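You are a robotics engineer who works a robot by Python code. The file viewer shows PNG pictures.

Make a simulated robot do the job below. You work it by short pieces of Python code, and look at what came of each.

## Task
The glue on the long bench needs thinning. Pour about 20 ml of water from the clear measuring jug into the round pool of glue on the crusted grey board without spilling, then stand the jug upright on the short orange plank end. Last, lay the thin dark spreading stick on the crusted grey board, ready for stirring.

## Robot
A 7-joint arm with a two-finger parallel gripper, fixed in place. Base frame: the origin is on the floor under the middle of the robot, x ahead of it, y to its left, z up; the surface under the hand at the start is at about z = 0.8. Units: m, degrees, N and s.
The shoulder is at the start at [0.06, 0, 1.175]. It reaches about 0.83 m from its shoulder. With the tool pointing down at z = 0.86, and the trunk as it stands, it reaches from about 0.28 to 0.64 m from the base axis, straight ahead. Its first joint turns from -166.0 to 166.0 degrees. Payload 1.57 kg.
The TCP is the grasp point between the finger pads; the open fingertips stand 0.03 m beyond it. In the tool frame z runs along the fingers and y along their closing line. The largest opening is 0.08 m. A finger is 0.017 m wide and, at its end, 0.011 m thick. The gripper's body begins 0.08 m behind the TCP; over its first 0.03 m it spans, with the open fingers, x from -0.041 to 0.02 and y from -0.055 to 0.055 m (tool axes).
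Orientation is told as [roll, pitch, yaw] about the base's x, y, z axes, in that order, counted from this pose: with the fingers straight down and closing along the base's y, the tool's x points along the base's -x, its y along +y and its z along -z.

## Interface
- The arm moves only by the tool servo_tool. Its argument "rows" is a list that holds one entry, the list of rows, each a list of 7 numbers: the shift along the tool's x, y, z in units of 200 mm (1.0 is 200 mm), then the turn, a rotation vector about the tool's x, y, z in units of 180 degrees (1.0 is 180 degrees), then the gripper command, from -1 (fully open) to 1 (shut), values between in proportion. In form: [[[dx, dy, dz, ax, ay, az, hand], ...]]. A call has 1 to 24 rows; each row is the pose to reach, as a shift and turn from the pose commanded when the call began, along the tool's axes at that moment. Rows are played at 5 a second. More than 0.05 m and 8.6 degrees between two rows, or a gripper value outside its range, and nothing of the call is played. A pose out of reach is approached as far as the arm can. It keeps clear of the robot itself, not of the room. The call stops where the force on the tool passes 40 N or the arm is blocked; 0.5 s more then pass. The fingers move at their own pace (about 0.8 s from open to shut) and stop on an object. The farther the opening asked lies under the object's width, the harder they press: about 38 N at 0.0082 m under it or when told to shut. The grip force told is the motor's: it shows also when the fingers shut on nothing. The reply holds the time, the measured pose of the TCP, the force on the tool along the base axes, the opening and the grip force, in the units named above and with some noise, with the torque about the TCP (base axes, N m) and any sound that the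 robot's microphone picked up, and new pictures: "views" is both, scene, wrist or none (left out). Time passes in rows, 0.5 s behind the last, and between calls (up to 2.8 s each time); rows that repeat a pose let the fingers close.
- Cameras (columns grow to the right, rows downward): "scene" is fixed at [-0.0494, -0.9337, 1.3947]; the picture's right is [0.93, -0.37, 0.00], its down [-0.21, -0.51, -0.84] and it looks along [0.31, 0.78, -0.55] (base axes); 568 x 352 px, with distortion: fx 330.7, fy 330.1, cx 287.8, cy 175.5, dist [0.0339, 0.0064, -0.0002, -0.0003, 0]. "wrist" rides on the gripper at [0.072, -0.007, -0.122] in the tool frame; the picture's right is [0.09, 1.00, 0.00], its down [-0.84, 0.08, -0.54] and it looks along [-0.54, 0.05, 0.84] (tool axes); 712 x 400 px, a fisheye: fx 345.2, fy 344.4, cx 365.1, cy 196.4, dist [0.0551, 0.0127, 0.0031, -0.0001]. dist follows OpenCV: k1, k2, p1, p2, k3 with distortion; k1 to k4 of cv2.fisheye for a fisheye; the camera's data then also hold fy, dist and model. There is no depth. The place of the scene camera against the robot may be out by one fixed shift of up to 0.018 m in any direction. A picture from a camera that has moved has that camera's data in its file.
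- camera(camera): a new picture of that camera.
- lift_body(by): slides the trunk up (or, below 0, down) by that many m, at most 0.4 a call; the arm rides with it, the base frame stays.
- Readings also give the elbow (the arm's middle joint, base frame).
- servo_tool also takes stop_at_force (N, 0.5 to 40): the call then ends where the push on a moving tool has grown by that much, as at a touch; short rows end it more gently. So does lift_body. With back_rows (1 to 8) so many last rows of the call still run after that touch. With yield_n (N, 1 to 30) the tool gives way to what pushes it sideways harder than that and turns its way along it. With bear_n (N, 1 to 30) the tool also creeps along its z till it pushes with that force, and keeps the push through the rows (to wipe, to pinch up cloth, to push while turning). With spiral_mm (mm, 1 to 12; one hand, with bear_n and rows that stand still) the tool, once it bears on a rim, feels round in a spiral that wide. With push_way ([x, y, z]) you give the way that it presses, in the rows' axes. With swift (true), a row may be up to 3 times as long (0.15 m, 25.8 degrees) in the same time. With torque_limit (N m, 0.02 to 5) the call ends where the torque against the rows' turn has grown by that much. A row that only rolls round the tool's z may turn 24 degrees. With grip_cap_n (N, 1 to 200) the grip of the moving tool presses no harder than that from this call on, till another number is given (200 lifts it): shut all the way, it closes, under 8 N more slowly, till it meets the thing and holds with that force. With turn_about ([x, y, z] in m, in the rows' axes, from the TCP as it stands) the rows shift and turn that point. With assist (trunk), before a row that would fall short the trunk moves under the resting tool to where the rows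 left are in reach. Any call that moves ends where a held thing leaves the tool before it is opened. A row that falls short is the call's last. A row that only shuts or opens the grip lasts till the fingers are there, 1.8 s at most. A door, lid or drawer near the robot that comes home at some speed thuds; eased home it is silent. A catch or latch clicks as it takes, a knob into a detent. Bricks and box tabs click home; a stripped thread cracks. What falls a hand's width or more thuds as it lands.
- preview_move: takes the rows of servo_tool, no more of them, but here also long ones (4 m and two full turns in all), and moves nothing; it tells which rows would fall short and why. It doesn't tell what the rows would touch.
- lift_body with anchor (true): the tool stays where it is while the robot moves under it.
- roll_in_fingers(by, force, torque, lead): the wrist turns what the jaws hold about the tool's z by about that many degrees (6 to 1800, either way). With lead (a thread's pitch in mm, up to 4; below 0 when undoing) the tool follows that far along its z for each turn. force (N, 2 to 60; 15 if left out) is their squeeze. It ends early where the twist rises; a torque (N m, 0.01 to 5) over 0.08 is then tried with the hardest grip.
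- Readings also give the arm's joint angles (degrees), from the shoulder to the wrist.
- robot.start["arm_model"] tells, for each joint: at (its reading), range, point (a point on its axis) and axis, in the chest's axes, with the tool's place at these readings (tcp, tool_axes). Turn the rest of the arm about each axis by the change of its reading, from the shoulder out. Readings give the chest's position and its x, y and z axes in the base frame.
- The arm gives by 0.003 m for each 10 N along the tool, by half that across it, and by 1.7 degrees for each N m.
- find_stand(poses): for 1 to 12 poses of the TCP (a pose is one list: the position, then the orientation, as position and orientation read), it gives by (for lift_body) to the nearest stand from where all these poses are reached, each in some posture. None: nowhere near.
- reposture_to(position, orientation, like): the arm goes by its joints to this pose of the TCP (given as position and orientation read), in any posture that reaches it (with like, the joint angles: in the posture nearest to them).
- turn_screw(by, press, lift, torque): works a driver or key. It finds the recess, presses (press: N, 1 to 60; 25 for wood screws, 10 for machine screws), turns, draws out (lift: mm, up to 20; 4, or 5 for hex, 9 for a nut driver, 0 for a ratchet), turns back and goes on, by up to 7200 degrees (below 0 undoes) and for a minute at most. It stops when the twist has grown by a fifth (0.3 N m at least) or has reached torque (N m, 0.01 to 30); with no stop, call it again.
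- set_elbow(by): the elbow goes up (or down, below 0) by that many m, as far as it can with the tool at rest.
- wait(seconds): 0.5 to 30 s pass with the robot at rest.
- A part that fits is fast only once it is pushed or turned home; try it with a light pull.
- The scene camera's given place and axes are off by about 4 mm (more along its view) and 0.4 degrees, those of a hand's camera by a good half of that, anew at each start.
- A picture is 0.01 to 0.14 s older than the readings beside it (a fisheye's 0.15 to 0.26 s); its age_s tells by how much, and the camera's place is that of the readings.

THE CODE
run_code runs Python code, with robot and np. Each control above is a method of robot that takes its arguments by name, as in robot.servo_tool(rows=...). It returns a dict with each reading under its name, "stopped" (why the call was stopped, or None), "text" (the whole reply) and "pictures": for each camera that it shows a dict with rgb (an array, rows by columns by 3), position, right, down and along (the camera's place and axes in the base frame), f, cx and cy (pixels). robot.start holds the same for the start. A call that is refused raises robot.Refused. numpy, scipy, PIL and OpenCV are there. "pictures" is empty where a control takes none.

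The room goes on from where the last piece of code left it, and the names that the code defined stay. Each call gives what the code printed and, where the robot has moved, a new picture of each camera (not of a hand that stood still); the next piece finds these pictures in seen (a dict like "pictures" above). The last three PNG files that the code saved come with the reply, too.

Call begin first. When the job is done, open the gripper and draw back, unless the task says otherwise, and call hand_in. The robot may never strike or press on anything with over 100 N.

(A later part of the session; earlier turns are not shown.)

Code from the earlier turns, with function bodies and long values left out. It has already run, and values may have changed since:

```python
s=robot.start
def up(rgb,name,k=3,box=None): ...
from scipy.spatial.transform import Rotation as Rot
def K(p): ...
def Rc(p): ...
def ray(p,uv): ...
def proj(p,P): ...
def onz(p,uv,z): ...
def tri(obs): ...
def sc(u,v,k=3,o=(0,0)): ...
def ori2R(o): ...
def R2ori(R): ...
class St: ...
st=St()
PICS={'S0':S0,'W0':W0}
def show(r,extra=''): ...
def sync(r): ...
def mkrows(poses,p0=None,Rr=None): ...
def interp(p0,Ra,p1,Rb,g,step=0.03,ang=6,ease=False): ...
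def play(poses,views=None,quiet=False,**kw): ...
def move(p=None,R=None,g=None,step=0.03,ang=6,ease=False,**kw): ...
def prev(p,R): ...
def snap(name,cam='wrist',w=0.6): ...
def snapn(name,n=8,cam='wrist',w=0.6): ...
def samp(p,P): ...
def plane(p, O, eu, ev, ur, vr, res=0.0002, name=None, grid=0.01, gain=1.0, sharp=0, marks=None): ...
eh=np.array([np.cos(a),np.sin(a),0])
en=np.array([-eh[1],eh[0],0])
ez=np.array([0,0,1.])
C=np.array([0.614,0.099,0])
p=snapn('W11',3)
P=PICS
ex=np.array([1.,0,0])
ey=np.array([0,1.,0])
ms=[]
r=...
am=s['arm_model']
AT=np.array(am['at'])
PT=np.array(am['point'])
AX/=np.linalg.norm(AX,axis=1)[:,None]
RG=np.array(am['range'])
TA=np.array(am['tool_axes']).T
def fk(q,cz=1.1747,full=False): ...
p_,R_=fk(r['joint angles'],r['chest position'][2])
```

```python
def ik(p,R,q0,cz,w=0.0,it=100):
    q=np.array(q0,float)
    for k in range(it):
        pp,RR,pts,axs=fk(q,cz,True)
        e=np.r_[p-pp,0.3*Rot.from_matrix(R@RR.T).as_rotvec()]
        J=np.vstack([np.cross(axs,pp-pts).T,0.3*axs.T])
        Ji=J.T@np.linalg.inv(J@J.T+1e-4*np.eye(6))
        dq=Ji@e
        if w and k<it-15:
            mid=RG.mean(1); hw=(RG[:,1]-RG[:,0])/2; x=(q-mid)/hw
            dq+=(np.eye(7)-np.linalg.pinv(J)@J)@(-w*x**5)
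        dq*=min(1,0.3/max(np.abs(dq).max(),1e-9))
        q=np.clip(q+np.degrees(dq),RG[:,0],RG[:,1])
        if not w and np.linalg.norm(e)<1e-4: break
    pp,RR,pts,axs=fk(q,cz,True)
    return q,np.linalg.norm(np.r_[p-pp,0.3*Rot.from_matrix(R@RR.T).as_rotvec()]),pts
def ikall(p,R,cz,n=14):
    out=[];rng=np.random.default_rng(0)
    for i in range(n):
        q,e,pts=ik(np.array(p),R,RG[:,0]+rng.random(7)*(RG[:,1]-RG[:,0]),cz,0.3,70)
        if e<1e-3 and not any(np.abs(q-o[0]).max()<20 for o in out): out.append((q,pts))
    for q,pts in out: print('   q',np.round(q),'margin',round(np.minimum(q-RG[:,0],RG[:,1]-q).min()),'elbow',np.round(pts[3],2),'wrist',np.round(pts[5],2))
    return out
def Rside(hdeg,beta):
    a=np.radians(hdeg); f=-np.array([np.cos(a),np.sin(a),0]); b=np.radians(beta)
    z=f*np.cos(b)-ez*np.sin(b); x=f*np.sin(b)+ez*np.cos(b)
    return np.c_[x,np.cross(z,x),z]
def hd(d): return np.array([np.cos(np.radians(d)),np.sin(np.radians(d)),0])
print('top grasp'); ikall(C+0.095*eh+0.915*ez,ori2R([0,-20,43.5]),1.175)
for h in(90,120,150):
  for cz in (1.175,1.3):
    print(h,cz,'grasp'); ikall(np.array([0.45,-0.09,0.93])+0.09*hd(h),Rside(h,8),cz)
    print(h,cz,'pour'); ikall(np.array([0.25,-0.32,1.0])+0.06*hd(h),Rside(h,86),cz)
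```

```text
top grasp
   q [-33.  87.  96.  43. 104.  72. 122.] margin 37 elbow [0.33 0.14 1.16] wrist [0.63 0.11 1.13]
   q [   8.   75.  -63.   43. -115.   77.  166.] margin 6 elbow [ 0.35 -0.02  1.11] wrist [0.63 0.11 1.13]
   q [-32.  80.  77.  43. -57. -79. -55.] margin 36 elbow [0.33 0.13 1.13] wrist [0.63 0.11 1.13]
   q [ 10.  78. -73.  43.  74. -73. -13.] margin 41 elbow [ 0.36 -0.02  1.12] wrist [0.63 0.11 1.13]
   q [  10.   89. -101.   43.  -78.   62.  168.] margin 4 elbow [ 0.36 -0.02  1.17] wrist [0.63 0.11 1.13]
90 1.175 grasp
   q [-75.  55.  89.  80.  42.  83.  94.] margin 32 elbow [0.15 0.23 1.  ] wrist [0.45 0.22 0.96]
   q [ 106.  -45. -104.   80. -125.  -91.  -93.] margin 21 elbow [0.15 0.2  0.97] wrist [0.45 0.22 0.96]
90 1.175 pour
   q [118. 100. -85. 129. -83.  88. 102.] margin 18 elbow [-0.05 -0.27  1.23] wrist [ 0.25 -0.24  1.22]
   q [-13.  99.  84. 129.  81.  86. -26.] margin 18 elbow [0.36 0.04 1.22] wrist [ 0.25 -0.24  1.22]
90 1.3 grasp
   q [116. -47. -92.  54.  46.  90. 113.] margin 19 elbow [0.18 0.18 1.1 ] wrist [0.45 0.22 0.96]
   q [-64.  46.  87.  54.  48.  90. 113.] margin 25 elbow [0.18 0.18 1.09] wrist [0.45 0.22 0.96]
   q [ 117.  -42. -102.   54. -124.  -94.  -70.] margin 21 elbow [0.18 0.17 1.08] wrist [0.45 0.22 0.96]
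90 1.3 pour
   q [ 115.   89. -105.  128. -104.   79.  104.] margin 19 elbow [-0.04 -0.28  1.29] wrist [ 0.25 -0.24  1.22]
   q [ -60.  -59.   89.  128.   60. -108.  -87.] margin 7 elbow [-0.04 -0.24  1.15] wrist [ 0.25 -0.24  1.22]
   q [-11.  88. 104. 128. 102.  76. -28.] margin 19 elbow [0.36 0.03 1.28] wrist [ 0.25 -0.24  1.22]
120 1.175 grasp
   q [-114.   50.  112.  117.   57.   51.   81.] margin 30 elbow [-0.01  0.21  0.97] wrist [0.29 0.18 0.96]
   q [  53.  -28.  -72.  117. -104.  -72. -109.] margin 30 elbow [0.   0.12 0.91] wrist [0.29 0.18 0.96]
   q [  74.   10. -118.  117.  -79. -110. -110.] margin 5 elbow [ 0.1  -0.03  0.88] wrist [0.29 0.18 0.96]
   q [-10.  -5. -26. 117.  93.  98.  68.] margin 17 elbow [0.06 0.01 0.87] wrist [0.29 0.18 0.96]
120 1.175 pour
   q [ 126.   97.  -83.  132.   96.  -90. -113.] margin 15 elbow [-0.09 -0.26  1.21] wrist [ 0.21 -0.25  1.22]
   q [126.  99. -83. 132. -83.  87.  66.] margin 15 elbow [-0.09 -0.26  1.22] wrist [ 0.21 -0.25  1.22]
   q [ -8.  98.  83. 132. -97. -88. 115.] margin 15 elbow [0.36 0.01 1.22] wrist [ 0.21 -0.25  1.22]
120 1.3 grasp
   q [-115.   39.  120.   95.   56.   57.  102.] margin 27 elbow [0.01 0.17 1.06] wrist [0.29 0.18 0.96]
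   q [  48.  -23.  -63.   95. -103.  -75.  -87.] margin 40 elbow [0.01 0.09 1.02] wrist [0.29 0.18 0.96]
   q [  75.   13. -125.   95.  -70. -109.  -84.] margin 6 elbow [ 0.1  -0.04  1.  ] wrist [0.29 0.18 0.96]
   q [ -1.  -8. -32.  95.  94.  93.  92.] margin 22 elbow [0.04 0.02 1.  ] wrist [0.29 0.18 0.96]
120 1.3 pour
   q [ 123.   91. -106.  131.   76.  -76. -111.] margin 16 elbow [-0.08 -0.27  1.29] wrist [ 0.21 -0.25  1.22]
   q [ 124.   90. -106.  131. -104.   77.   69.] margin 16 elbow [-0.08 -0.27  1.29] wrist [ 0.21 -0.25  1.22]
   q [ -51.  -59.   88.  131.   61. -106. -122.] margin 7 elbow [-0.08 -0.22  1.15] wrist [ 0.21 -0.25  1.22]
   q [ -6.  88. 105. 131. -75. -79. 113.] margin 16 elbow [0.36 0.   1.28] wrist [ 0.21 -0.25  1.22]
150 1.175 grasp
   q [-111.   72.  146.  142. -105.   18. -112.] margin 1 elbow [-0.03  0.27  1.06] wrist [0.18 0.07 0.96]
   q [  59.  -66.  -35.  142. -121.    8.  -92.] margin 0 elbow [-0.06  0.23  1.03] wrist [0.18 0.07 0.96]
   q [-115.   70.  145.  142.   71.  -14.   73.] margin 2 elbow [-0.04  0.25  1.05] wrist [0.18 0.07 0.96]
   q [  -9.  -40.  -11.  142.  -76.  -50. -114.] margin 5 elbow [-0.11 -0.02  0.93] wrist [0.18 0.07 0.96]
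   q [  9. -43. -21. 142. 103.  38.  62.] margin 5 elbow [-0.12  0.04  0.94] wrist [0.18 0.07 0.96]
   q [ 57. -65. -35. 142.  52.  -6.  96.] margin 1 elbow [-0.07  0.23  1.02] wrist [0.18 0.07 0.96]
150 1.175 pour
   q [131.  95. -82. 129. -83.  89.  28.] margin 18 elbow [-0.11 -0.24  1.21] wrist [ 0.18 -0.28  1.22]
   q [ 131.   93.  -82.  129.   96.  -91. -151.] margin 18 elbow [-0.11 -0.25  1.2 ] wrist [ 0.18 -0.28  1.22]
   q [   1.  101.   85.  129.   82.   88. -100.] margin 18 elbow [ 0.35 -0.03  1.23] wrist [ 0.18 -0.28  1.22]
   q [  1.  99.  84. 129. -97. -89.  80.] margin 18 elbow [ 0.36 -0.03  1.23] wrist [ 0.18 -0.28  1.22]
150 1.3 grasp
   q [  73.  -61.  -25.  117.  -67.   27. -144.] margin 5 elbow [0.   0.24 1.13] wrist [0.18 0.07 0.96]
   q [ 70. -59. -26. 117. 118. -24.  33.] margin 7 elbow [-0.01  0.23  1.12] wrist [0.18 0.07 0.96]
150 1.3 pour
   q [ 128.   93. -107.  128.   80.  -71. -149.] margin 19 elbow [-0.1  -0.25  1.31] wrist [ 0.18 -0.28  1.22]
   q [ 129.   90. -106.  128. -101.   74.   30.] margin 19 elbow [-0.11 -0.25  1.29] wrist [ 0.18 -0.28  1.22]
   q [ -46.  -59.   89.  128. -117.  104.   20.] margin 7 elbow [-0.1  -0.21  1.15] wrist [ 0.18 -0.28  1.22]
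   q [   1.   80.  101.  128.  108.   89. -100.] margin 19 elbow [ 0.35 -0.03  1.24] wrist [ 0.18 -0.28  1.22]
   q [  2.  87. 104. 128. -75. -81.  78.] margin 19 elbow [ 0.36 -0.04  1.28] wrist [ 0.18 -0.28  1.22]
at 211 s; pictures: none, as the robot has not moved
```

```python
print('wall foot',onz(P['W6'],[sc(1130,12,2),sc(1215,180,2)],0.0))
print('timber ends',onz(P['W6'],[sc(1378,265,2),sc(1358,402,2)],0.84))
print('bench back edge',onz(P['W6'],[sc(845,0,2),sc(1140,455,2)],0.8))
Rg=ori2R([0,-20,43.5]); G=C+0.092*eh+0.915*ez
move([0.35,-0.25,1.10],[0,0,-45],step=0.04)
move([0.50,0.0,1.10],[0,-10,20],step=0.04)
prev(G-0.12*Rg[:,2],Rg)
move(G-0.12*Rg[:,2],Rg,ease=True)
p=snapn('W12',5)
plane(p,C+ez*0.935,eh,en,(-0.02,0.16),(-0.07,0.07),0.00016,'a.png',gain=2.0,sharp=8);
prev(G,Rg)
```

```text
wall foot [[0.0209 0.8462 0.    ]
 [0.3043 1.1146 0.    ]]
timber ends [[0.3815 0.6215 0.84  ]
 [0.4977 0.6515 0.84  ]]
bench back edge [[0.2786 0.1654 0.8   ]
 [0.576  0.459  0.8   ]]
 t 213.6 pos [0.3493, -0.2503, 1.0983] ori [0.1, -0.3, -45.1] F [0.0, 0.5, 0.3] T [0.0, 0.03, -0.03] gap 0.0801 gf 0.0 q [97.4, 108.3, -76.7, 105.9, 111.2, -97.0, 57.2] elb [0.0514, -0.2839, 1.2747] chest 1.1751  
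 t 216.3 pos [0.5018, 0.0003, 1.1006] ori [-0.2, -10.0, 20.0] F [-0.2, 0.6, -0.7] T [0.02, 0.02, 0.02] gap 0.0801 gf 0.1 q [54.8, 106.8, -77.9, 100.5, 103.9, -89.6, 28.5] elb [0.2512, -0.2156, 1.268] chest 1.1756  
every row is in reach
 t 219.1 pos [0.6515, 0.133, 1.0269] ori [-0.2, -20.1, 43.0] F [0.0, 0.2, 0.6] T [0.02, -0.01, -0.01] gap 0.0801 gf 0.0 q [22.7, 94.6, -85.1, 62.3, 92.7, -76.4, -3.2] elb [0.3452, -0.087, 1.2026] chest 1.1771  
every row is in reach
at 220 s; pictures: scene, wrist, a.png
```

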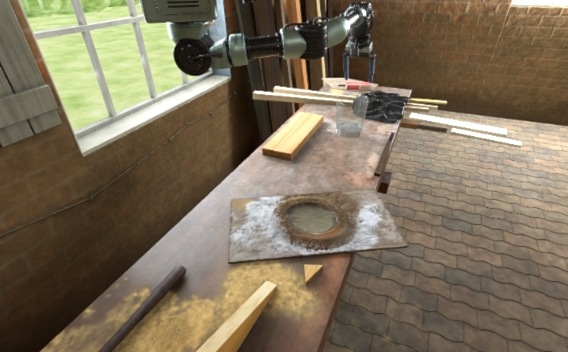

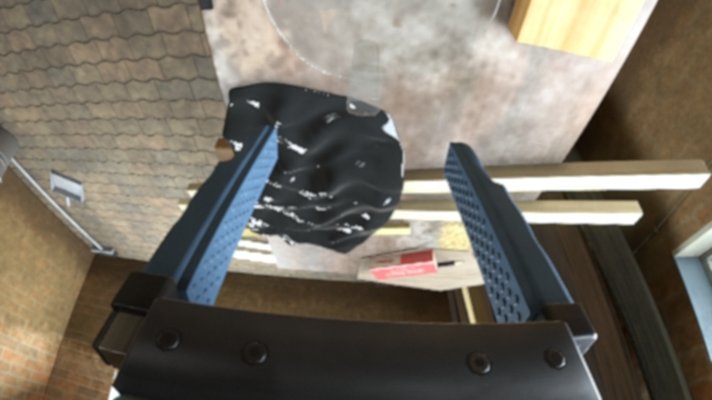

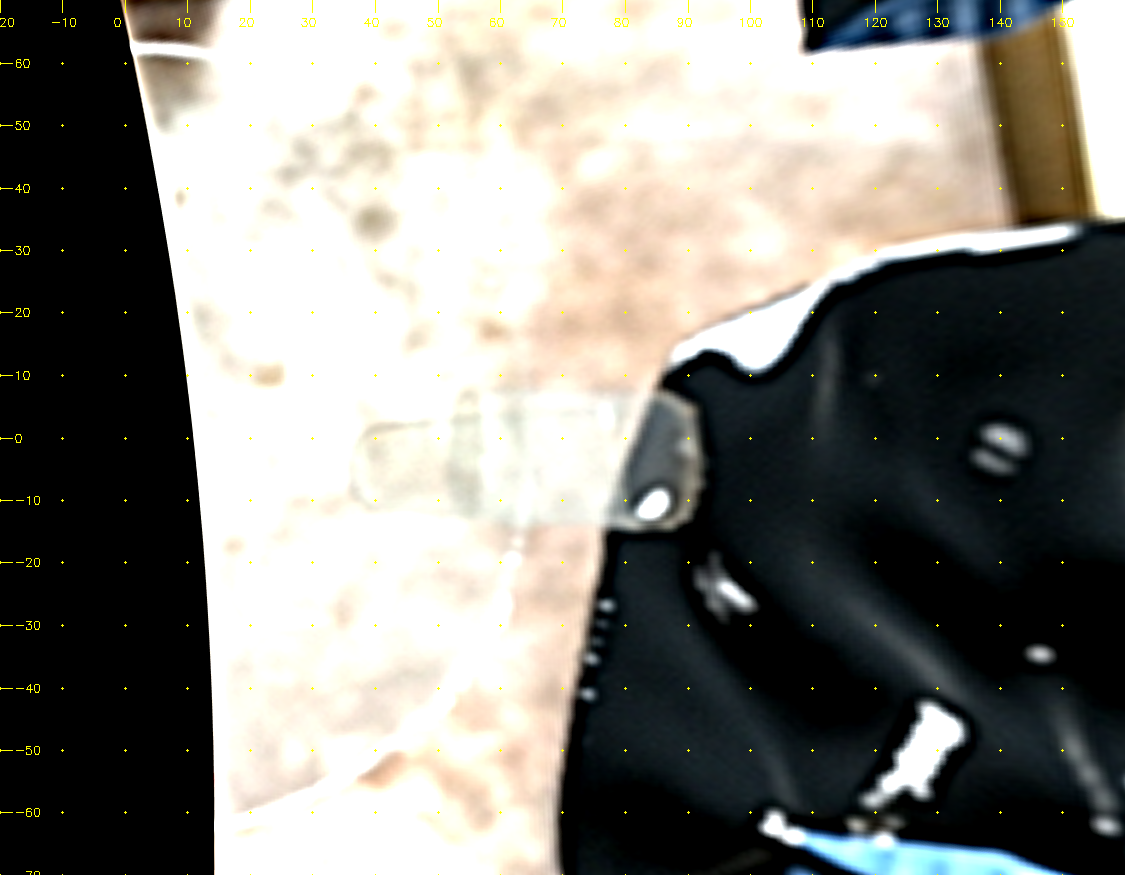

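```python
def uvn(X): X=np.atleast_2d(X); return np.c_[(X-C)@eh,(X-C)@en,X[:,2]]
p=P['W12']
for z in(0.8,0.85,0.88): print(uvn(onz(p,[(260,85),(330,92),(385,112)],z)))
print('bag corner',uvn(tri([(P['W12'],(230,90)),(P['W1'],sc(817,527,2.3)),(P['W2'],sc(798,477,2.3))])[0]))
r=robot.wait(seconds=0.5); Rt=ori2R(r['orientation']); pt=np.array(r['position'])
print(proj(p,[pt+Rt@np.array([x,y,0.03]) for y in(-.04,.04) for x in(.0085,0,-.0085)]))
up(p['rgb'],'b.png',6,(240,100,500,200))
G=C+0.092*eh-0.003*en+0.915*ez; Rg=ori2R([0,-20,42.5])
move(G-0.06*Rg[:,2],Rg,g=-0.3,ease=True,step=0.02)
p=snapn('W13',5)
plane(p,C+ez*0.935,eh,en,(0.0,0.14),(-0.05,0.05),0.00014,'a.png',gain=1.0,sharp=8);
```

```text
[[ 0.1679 -0.118   0.8   ]
 [ 0.1725 -0.0387  0.8   ]
 [ 0.1948  0.0253  0.8   ]]
[[ 0.1323 -0.1005  0.85  ]
 [ 0.1363 -0.0337  0.85  ]
 [ 0.155   0.0202  0.85  ]]
[[ 0.111  -0.09    0.88  ]
 [ 0.1145 -0.0307  0.88  ]
 [ 0.1311  0.0171  0.88  ]]
bag corner [[ 0.1749 -0.1538  0.8042]]
[[283.1162 127.3903]
 [283.3586 143.7234]
 [283.6829 159.3523]
 [450.1952 142.0573]
 [446.6302 157.6792]
 [443.137  172.6354]]
 t 221.6 pos [0.668, 0.1449, 0.9714] ori [-0.2, -20.0, 42.3] F [-0.2, 0.0, -0.1] T [-0.03, 0.01, -0.04] gap 0.0518 gf 0.0 q [18.1, 89.4, -88.2, 55.5, 90.1, -71.2, -5.1] elb [0.3556, -0.0648, 1.1778] chest 1.1789
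at 224 s; pictures: scene, wrist, b.png, a.png
```

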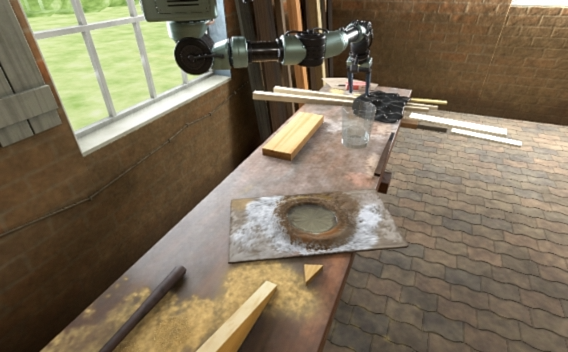

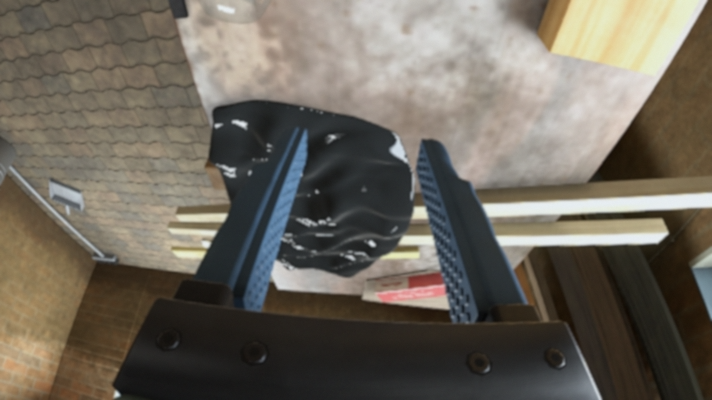

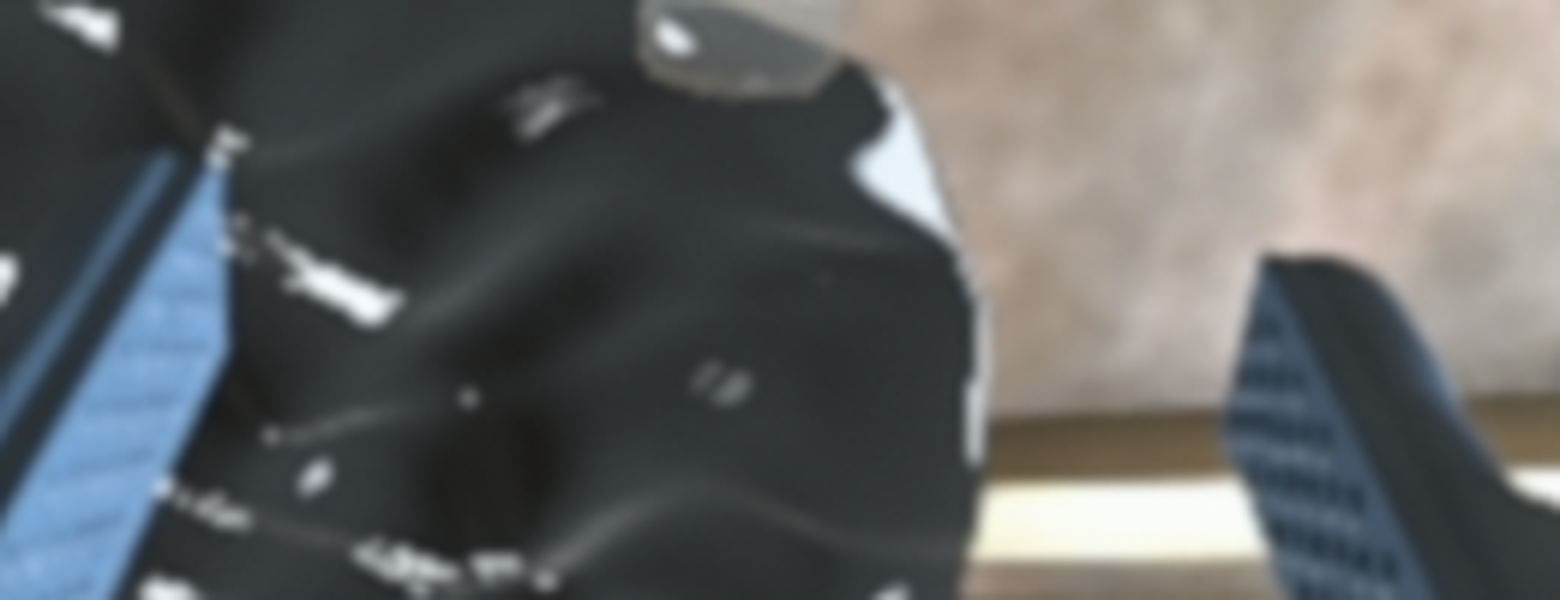

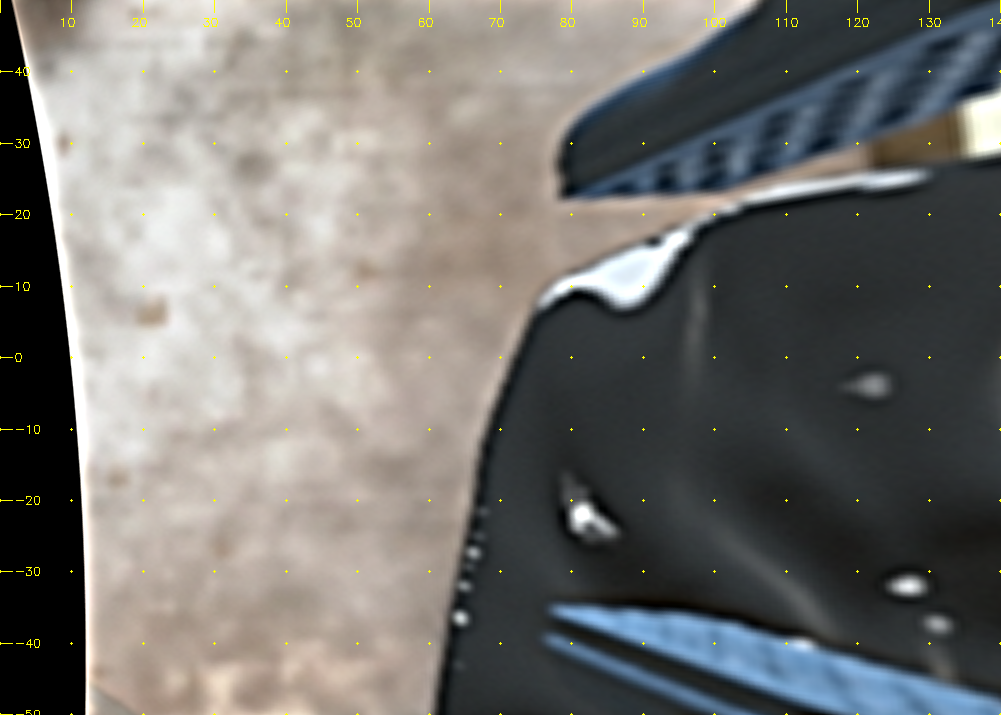

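```python
print(st.last['text'])
move(st.p+np.array([0,0,0.10]),ease=True)
move([0.58,0.04,1.10],[0,0,10],ease=True)
p=snapn('W14',5); up(p['rgb'],'a.png',2)
p=snapn('S1',5,'scene',0); up(p['rgb'],'b.png',6,(240,60,470,220))
```

```text
clock: 221.6
position: [0.668, 0.1449, 0.9714]
orientation: [-0.2, -20.0, 42.3]
ft_force: [-0.2, 0.0, -0.1]
wrist_torque: [-0.03, 0.01, -0.04]
finger_gap: 0.0518
gripper_force: 0.0
joint angles: [18.1, 89.4, -88.2, 55.5, 90.1, -71.2, -5.1]
elbow: [0.3556, -0.0648, 1.1778]
joints allow a turn about the tool's z of: [180.0, -160.0]
trunk travel left (down, up): [-0.55, 0.44]
chest position: [-0.0004, 0.0006, 1.1789]
chest axes: [[1.0, 0.0, 0.0], [0.0, 1.0, 0.0], [0.0, 0.0, 1.0]]
 t 228.8 pos [0.6688, 0.1458, 1.0716] ori [-0.2, -20.0, 42.3] F [0.0, -0.9, -0.4] T [0.01, 0.01, -0.02] gap 0.0518 gf 0.1 q [15.8, 97.5, -82.5, 50.6, 93.4, -80.6, -6.8] elb [0.3533, -0.0488, 1.2275] chest 1.1831  
 t 231.2 pos [0.5805, 0.0373, 1.0999] ori [0.1, -0.4, 10.0] F [-0.3, -0.4, 0.2] T [-0.04, 0.0, 0.01] gap 0.0518 gf 0.0 q [29.2, 103.1, -82.9, 64.8, 99.0, -101.5, 27.3] elb [0.3292, -0.1184, 1.2583] chest 1.1852
at 232 s; pictures: scene, wrist, a.png, b.png
```

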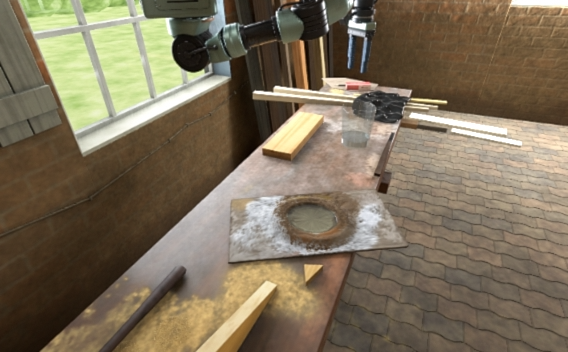

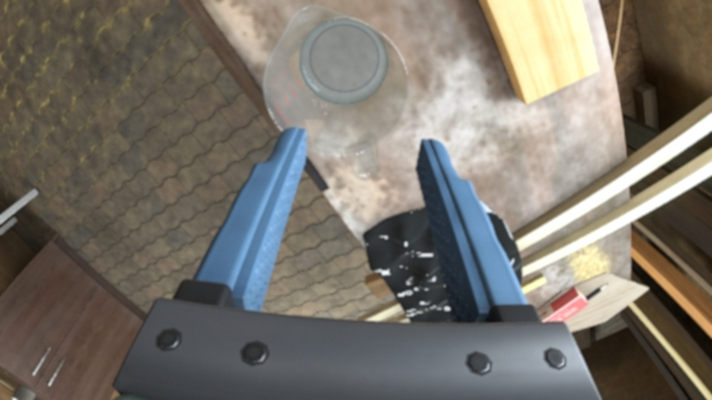

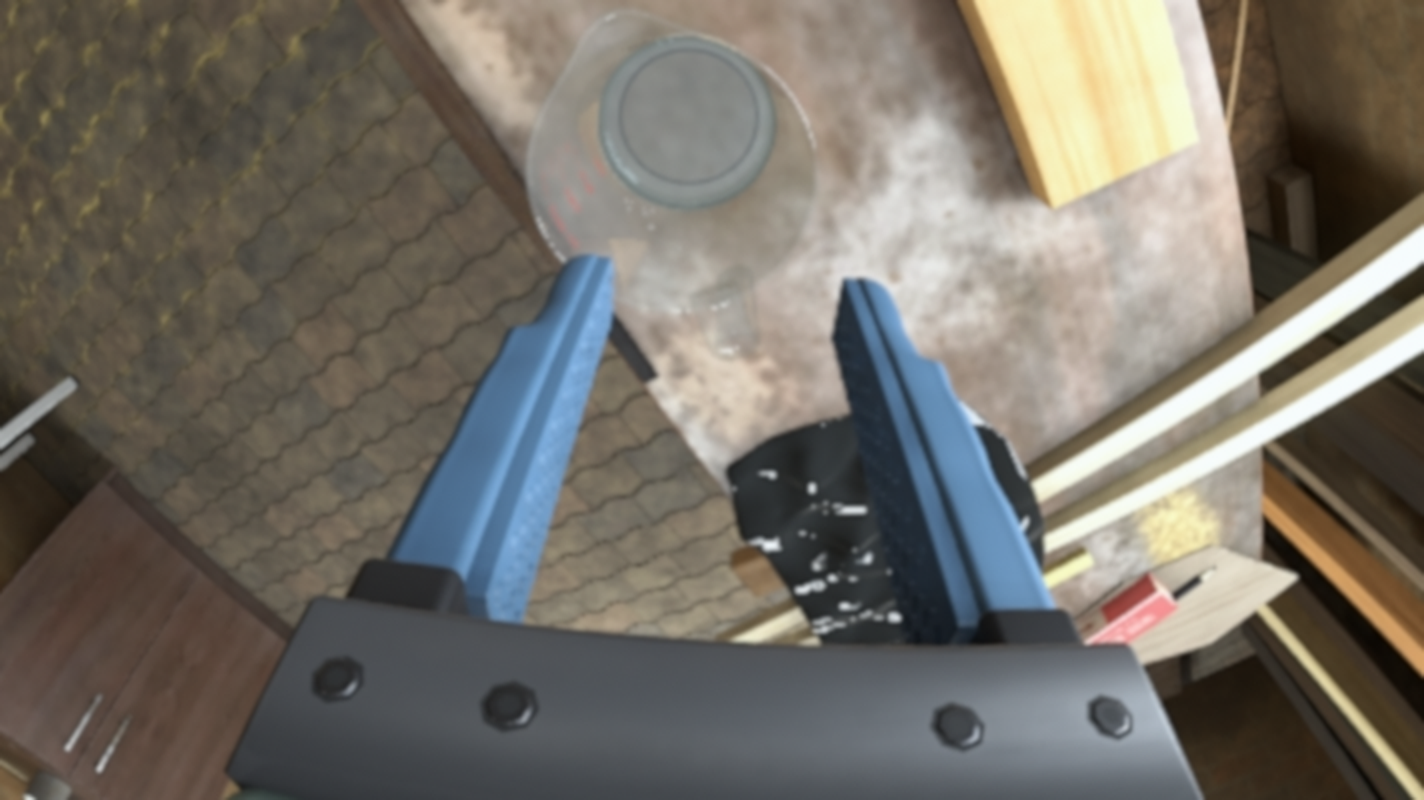

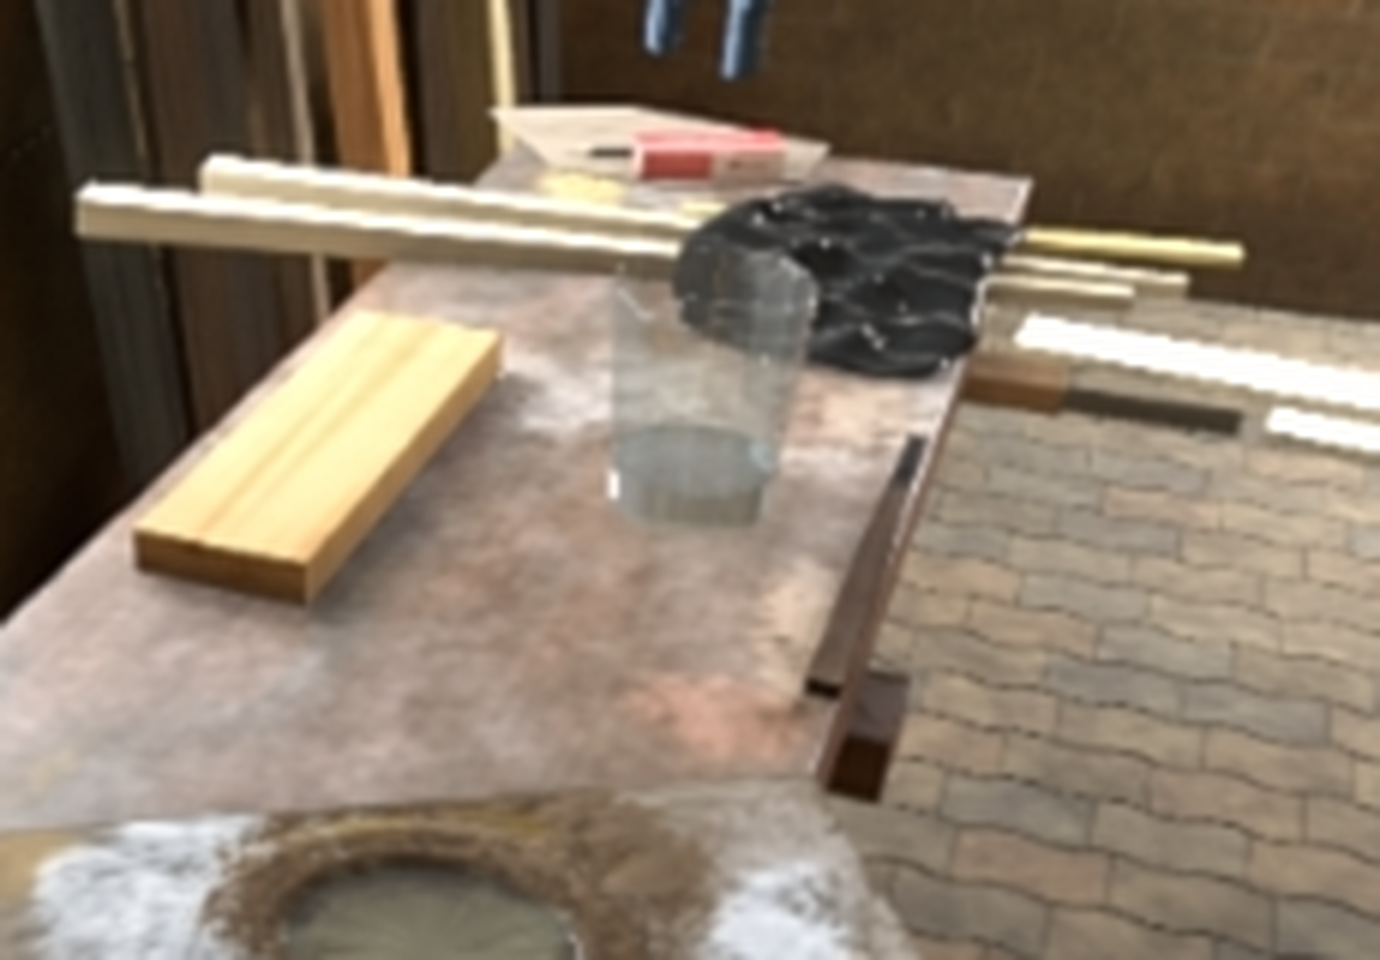

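```python
p=P['W14']
c=onz(p,sc(688,122,2),0.825)[0]; print(c)
tip=onz(p,sc(620,11,2),0.943)[0]; hh=onz(p,sc(736,350,2),0.93)[0]; print(tip,hh,np.degrees(np.arctan2(*(hh-tip)[[1,0]])))
a=np.arctan2(*(hh-tip)[[1,0]]); eh=hd(np.degrees(a)); en=np.cross(ez,eh); C=c*[1,1,0]
plane(p,C+ez*0.94,eh,en,(-0.1,0.13),(-0.09,0.09),0.0002,'a.png',gain=1.8,sharp=6);
move(C+0.04*eh+1.05*ez,[0,0,np.degrees(a)],g=-1,ease=True)
p=snapn('W15',6)
plane(p,C+ez*0.94,eh,en,(-0.1,0.13),(-0.09,0.09),0.0002,'b.png',gain=1.8,sharp=6);
```

```text
[0.5897 0.0162 0.825 ]
[ 0.5297 -0.0188  0.943 ] [0.6694 0.0658 0.93  ] 31.211564473360994
 t 233.3 pos [0.6267, 0.0368, 1.0489] ori [0.0, 0.0, 31.2] F [0.5, -0.6, 0.6] T [-0.03, 0.02, 0.04] gap 0.08 gf 0.1 q [20.6, 97.7, -85.7, 47.9, 93.0, -98.4, -3.3] elb [0.3501, -0.0769, 1.2277] chest 1.1852
at 234 s; pictures: scene, wrist, a.png, b.png
```

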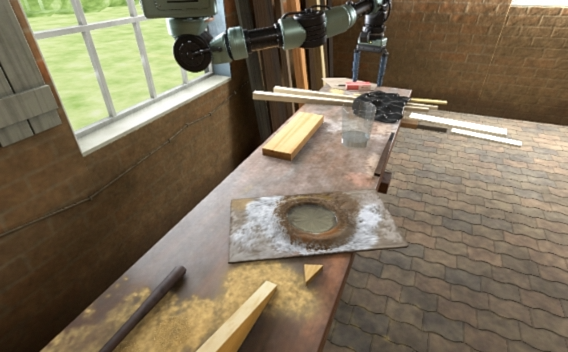

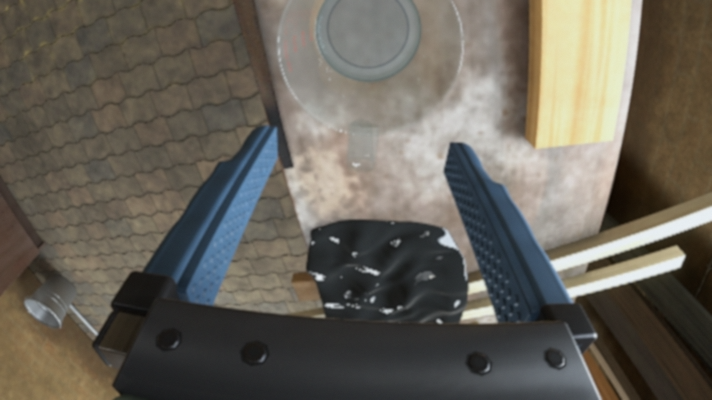

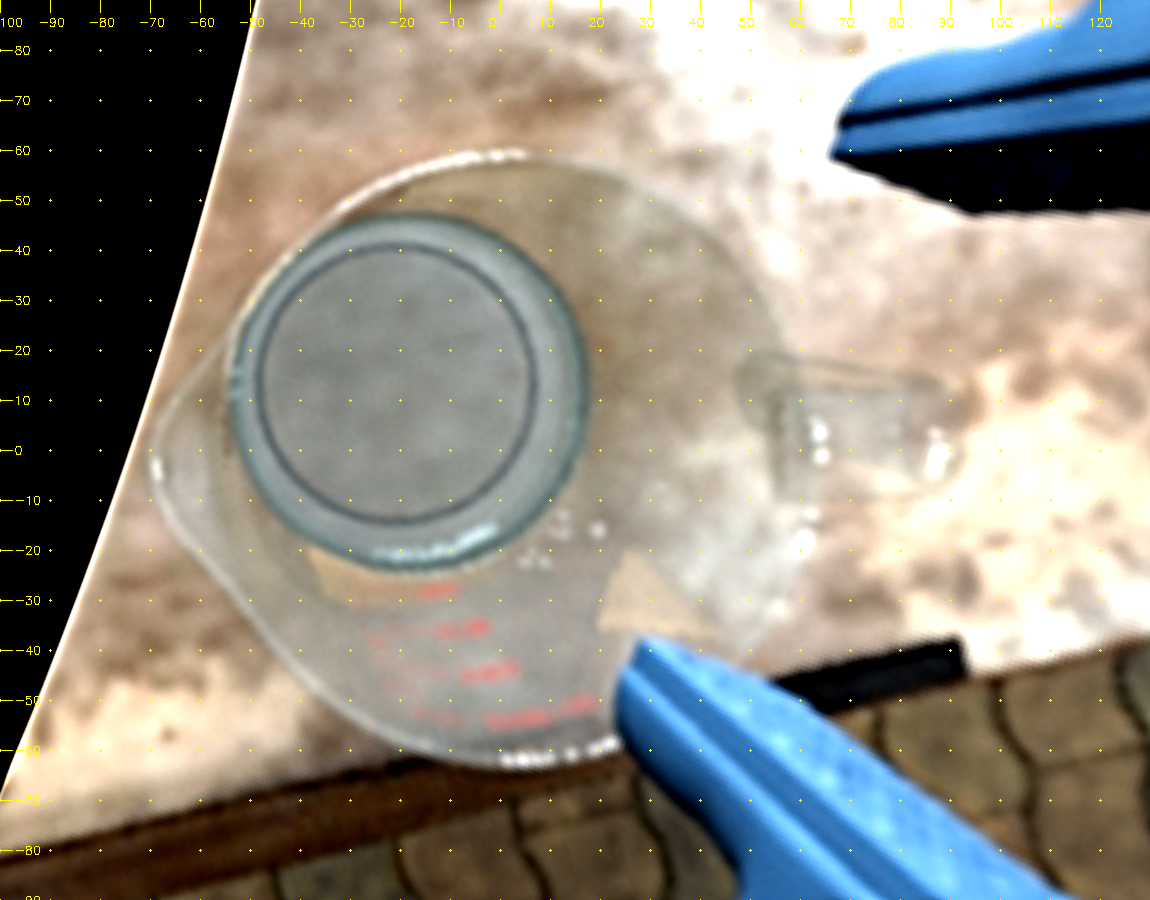

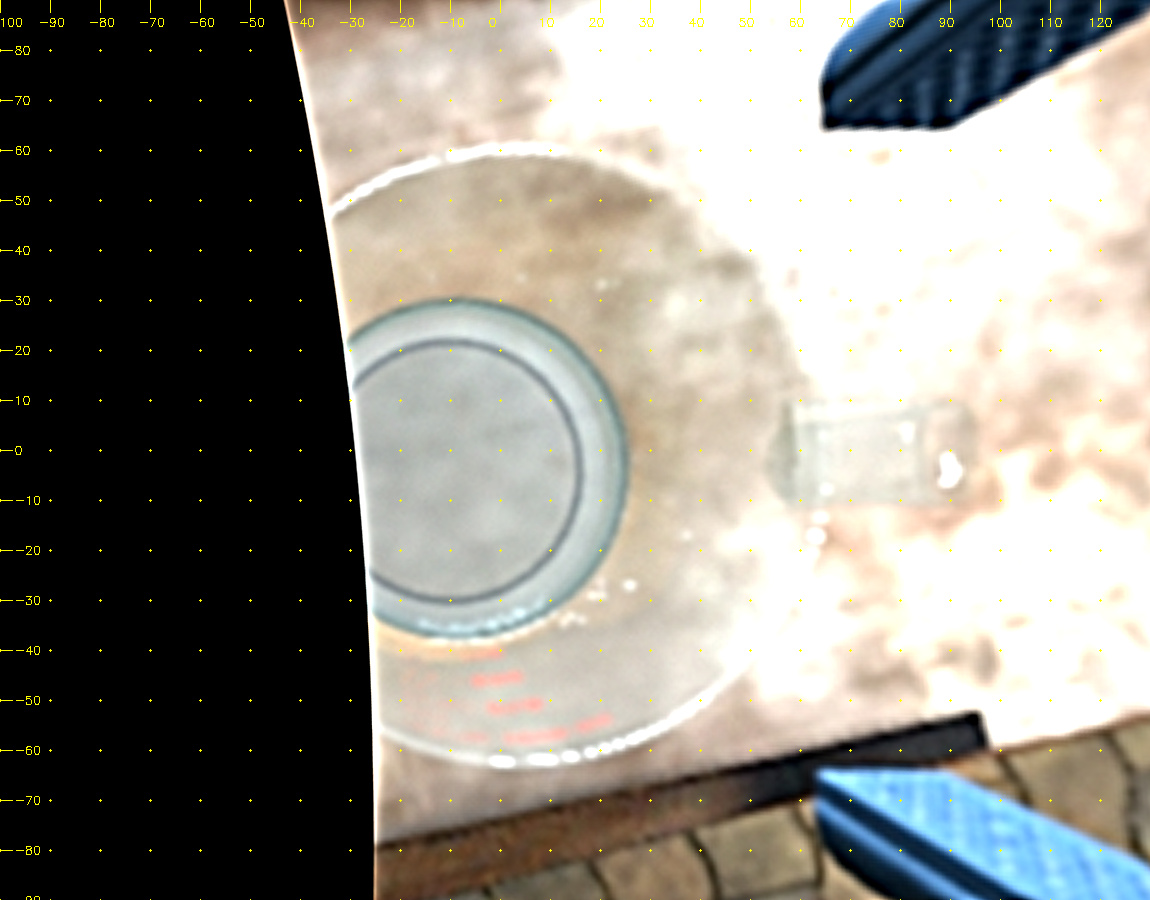

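```python
C=C+0.002*eh
Rg=ori2R([0,-18,31.2]); G=C+0.092*eh+0.915*ez
move(G-0.12*Rg[:,2],Rg,g=-0.4,ease=True)
prev(G,Rg)
move(G-0.06*Rg[:,2],Rg,ease=True,step=0.02)
p=snapn('W16',5)
plane(p,C+ez*0.935,eh,en,(0.0,0.14),(-0.05,0.05),0.00014,'a.png',gain=1.0,sharp=8);
```

```text
t 235.2 pos [0.6385, 0.0439, 1.0305] ori [0.0, -18.0, 30.9] F [0.7, 0.8, 0.0] T [-0.01, 0.01, -0.02] gap 0.0562 gf 0.0 q [34.7, 94.2, -84.3, 71.1, 90.3, -78.8, 5.9] elb [0.3216, -0.1449, 1.2104] chest 1.1829  
every row is in reach
 t 236.7 pos [0.6542, 0.0553, 0.9722] ori [-0.2, -18.1, 31.2] F [0.0, 0.1, 0.8] T [0.0, -0.03, -0.01] gap 0.0562 gf 0.0 q [31.1, 89.4, -88.4, 66.4, 87.2, -73.2, 4.3] elb [0.3334, -0.1313, 1.1771] chest 1.1807
at 237 s; pictures: scene, wrist, a.png
```

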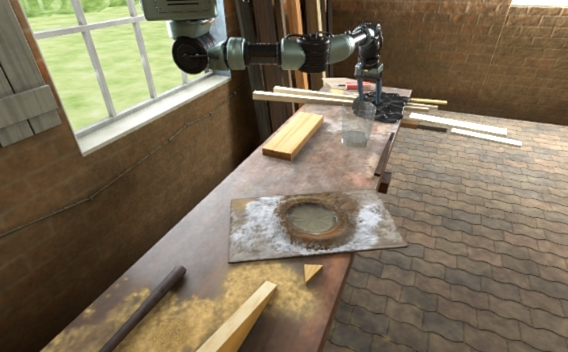

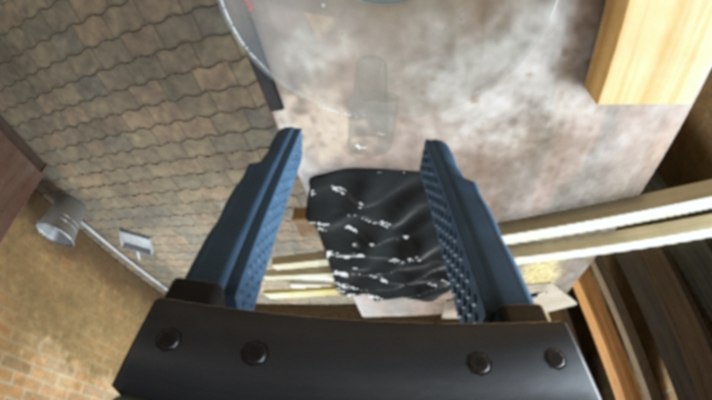

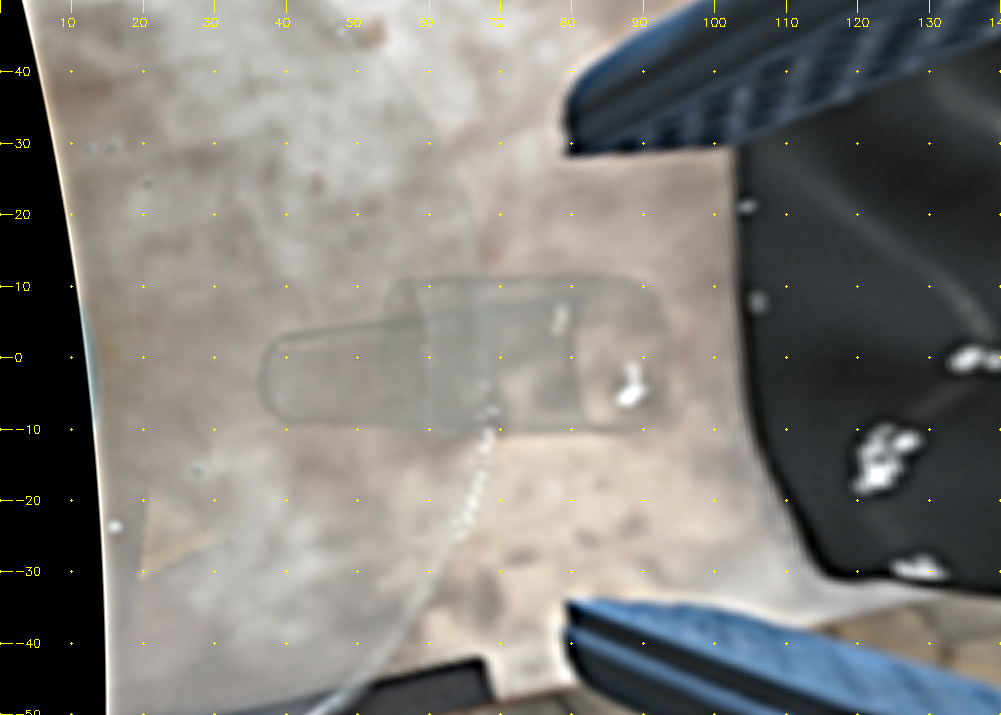

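```python
G=G+0.003*en
move(G-0.06*Rg[:,2],Rg,quiet=True)
move(G,Rg,step=0.005,stop_at_force=4)
p=snapn('W17',5); up(p['rgb'],'a.png',4,(200,0,540,260))
```

```text
t 240.6 pos [0.6708, 0.067, 0.9154] ori [-0.2, -18.1, 31.3] F [0.0, -0.3, -0.1] T [0.05, 0.01, 0.0] gap 0.0562 gf 0.1 q [26.2, 83.6, -89.7, 58.5, 83.7, -68.9, 1.5] elb [0.3442, -0.1057, 1.149] chest 1.1807
at 241 s; pictures: scene, wrist, a.png
```

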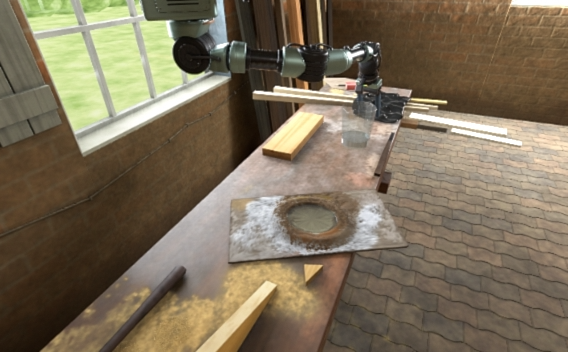

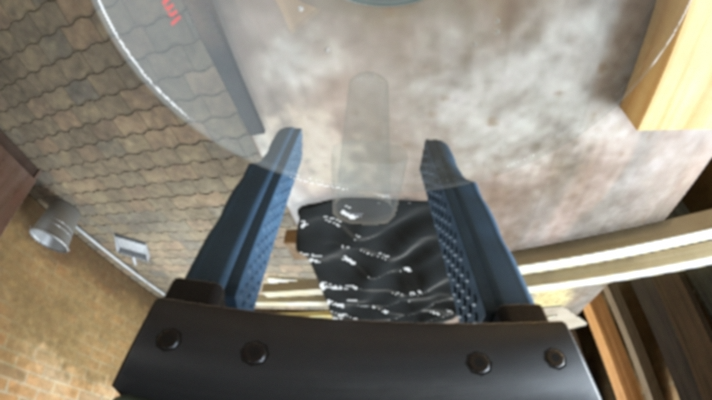

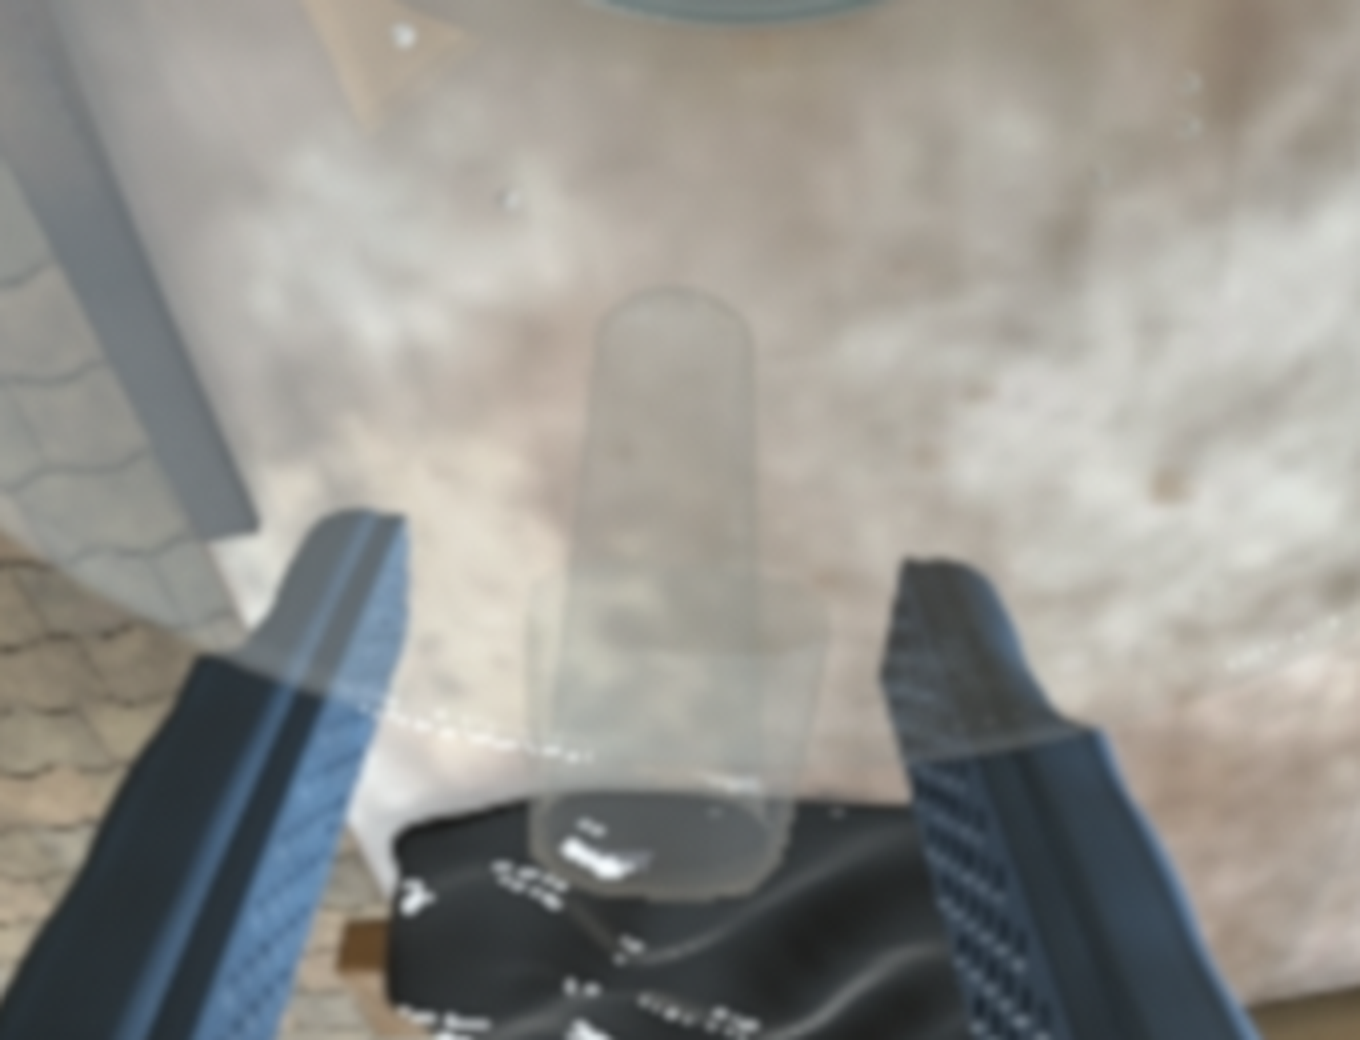

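```python
G=G+0.001*en
move(G,quiet=True)
r=robot.wait(seconds=10); print('empty',r['mean force'])
play([(st.p,st.R,g) for g in(0,0.2,0.3,0.36,0.42,0.48,0.55,0.7,1,1,1)])
p=snapn('W18',3)
move(st.p+0.02*ez,step=0.004,ease=True)
r=robot.wait(seconds=15); show(r); print(r['mean force'])
p=snapn('W19',3,w=0)
up(np.hstack([P['W18']['rgb'][:260,180:560],P['W19']['rgb'][:260,180:560]]),'a.png',2.2)
```

```text
empty [0.05, -0.05, 0.07]
 t 254.7 pos [0.6706, 0.0681, 0.9147] ori [0.0, -18.2, 31.2] F [0.9, -0.5, 1.1] T [0.07, 0.05, 0.03] gap 0.0218 gf 37.5 q [26.0, 83.3, -90.2, 58.1, 84.0, -68.0, 1.1] elb [0.3393, -0.1018, 1.1529] chest 1.1868  
 t 257.5 pos [0.6695, 0.0674, 0.9352] ori [0.0, -18.3, 31.2] F [-0.3, 1.1, -3.8] T [0.13, -0.26, -0.02] gap 0.0218 gf 37.8 q [26.5, 84.8, -88.9, 59.3, 84.4, -70.0, 1.8] elb [0.3422, -0.1066, 1.1596] chest 1.1868  
 t 272.5 pos [0.6694, 0.0673, 0.9349] ori [0.0, -18.3, 31.2] F [-0.7, -0.4, -3.0] T [0.16, -0.3, 0.01] gap 0.0218 gf 38.2 q [26.5, 84.8, -88.9, 59.3, 84.4, -70.0, 1.8] elb [0.3422, -0.1066, 1.1596] chest 1.1868  
[0.03, 0.14, -3.57]
at 273 s; pictures: scene, wrist, a.png
```

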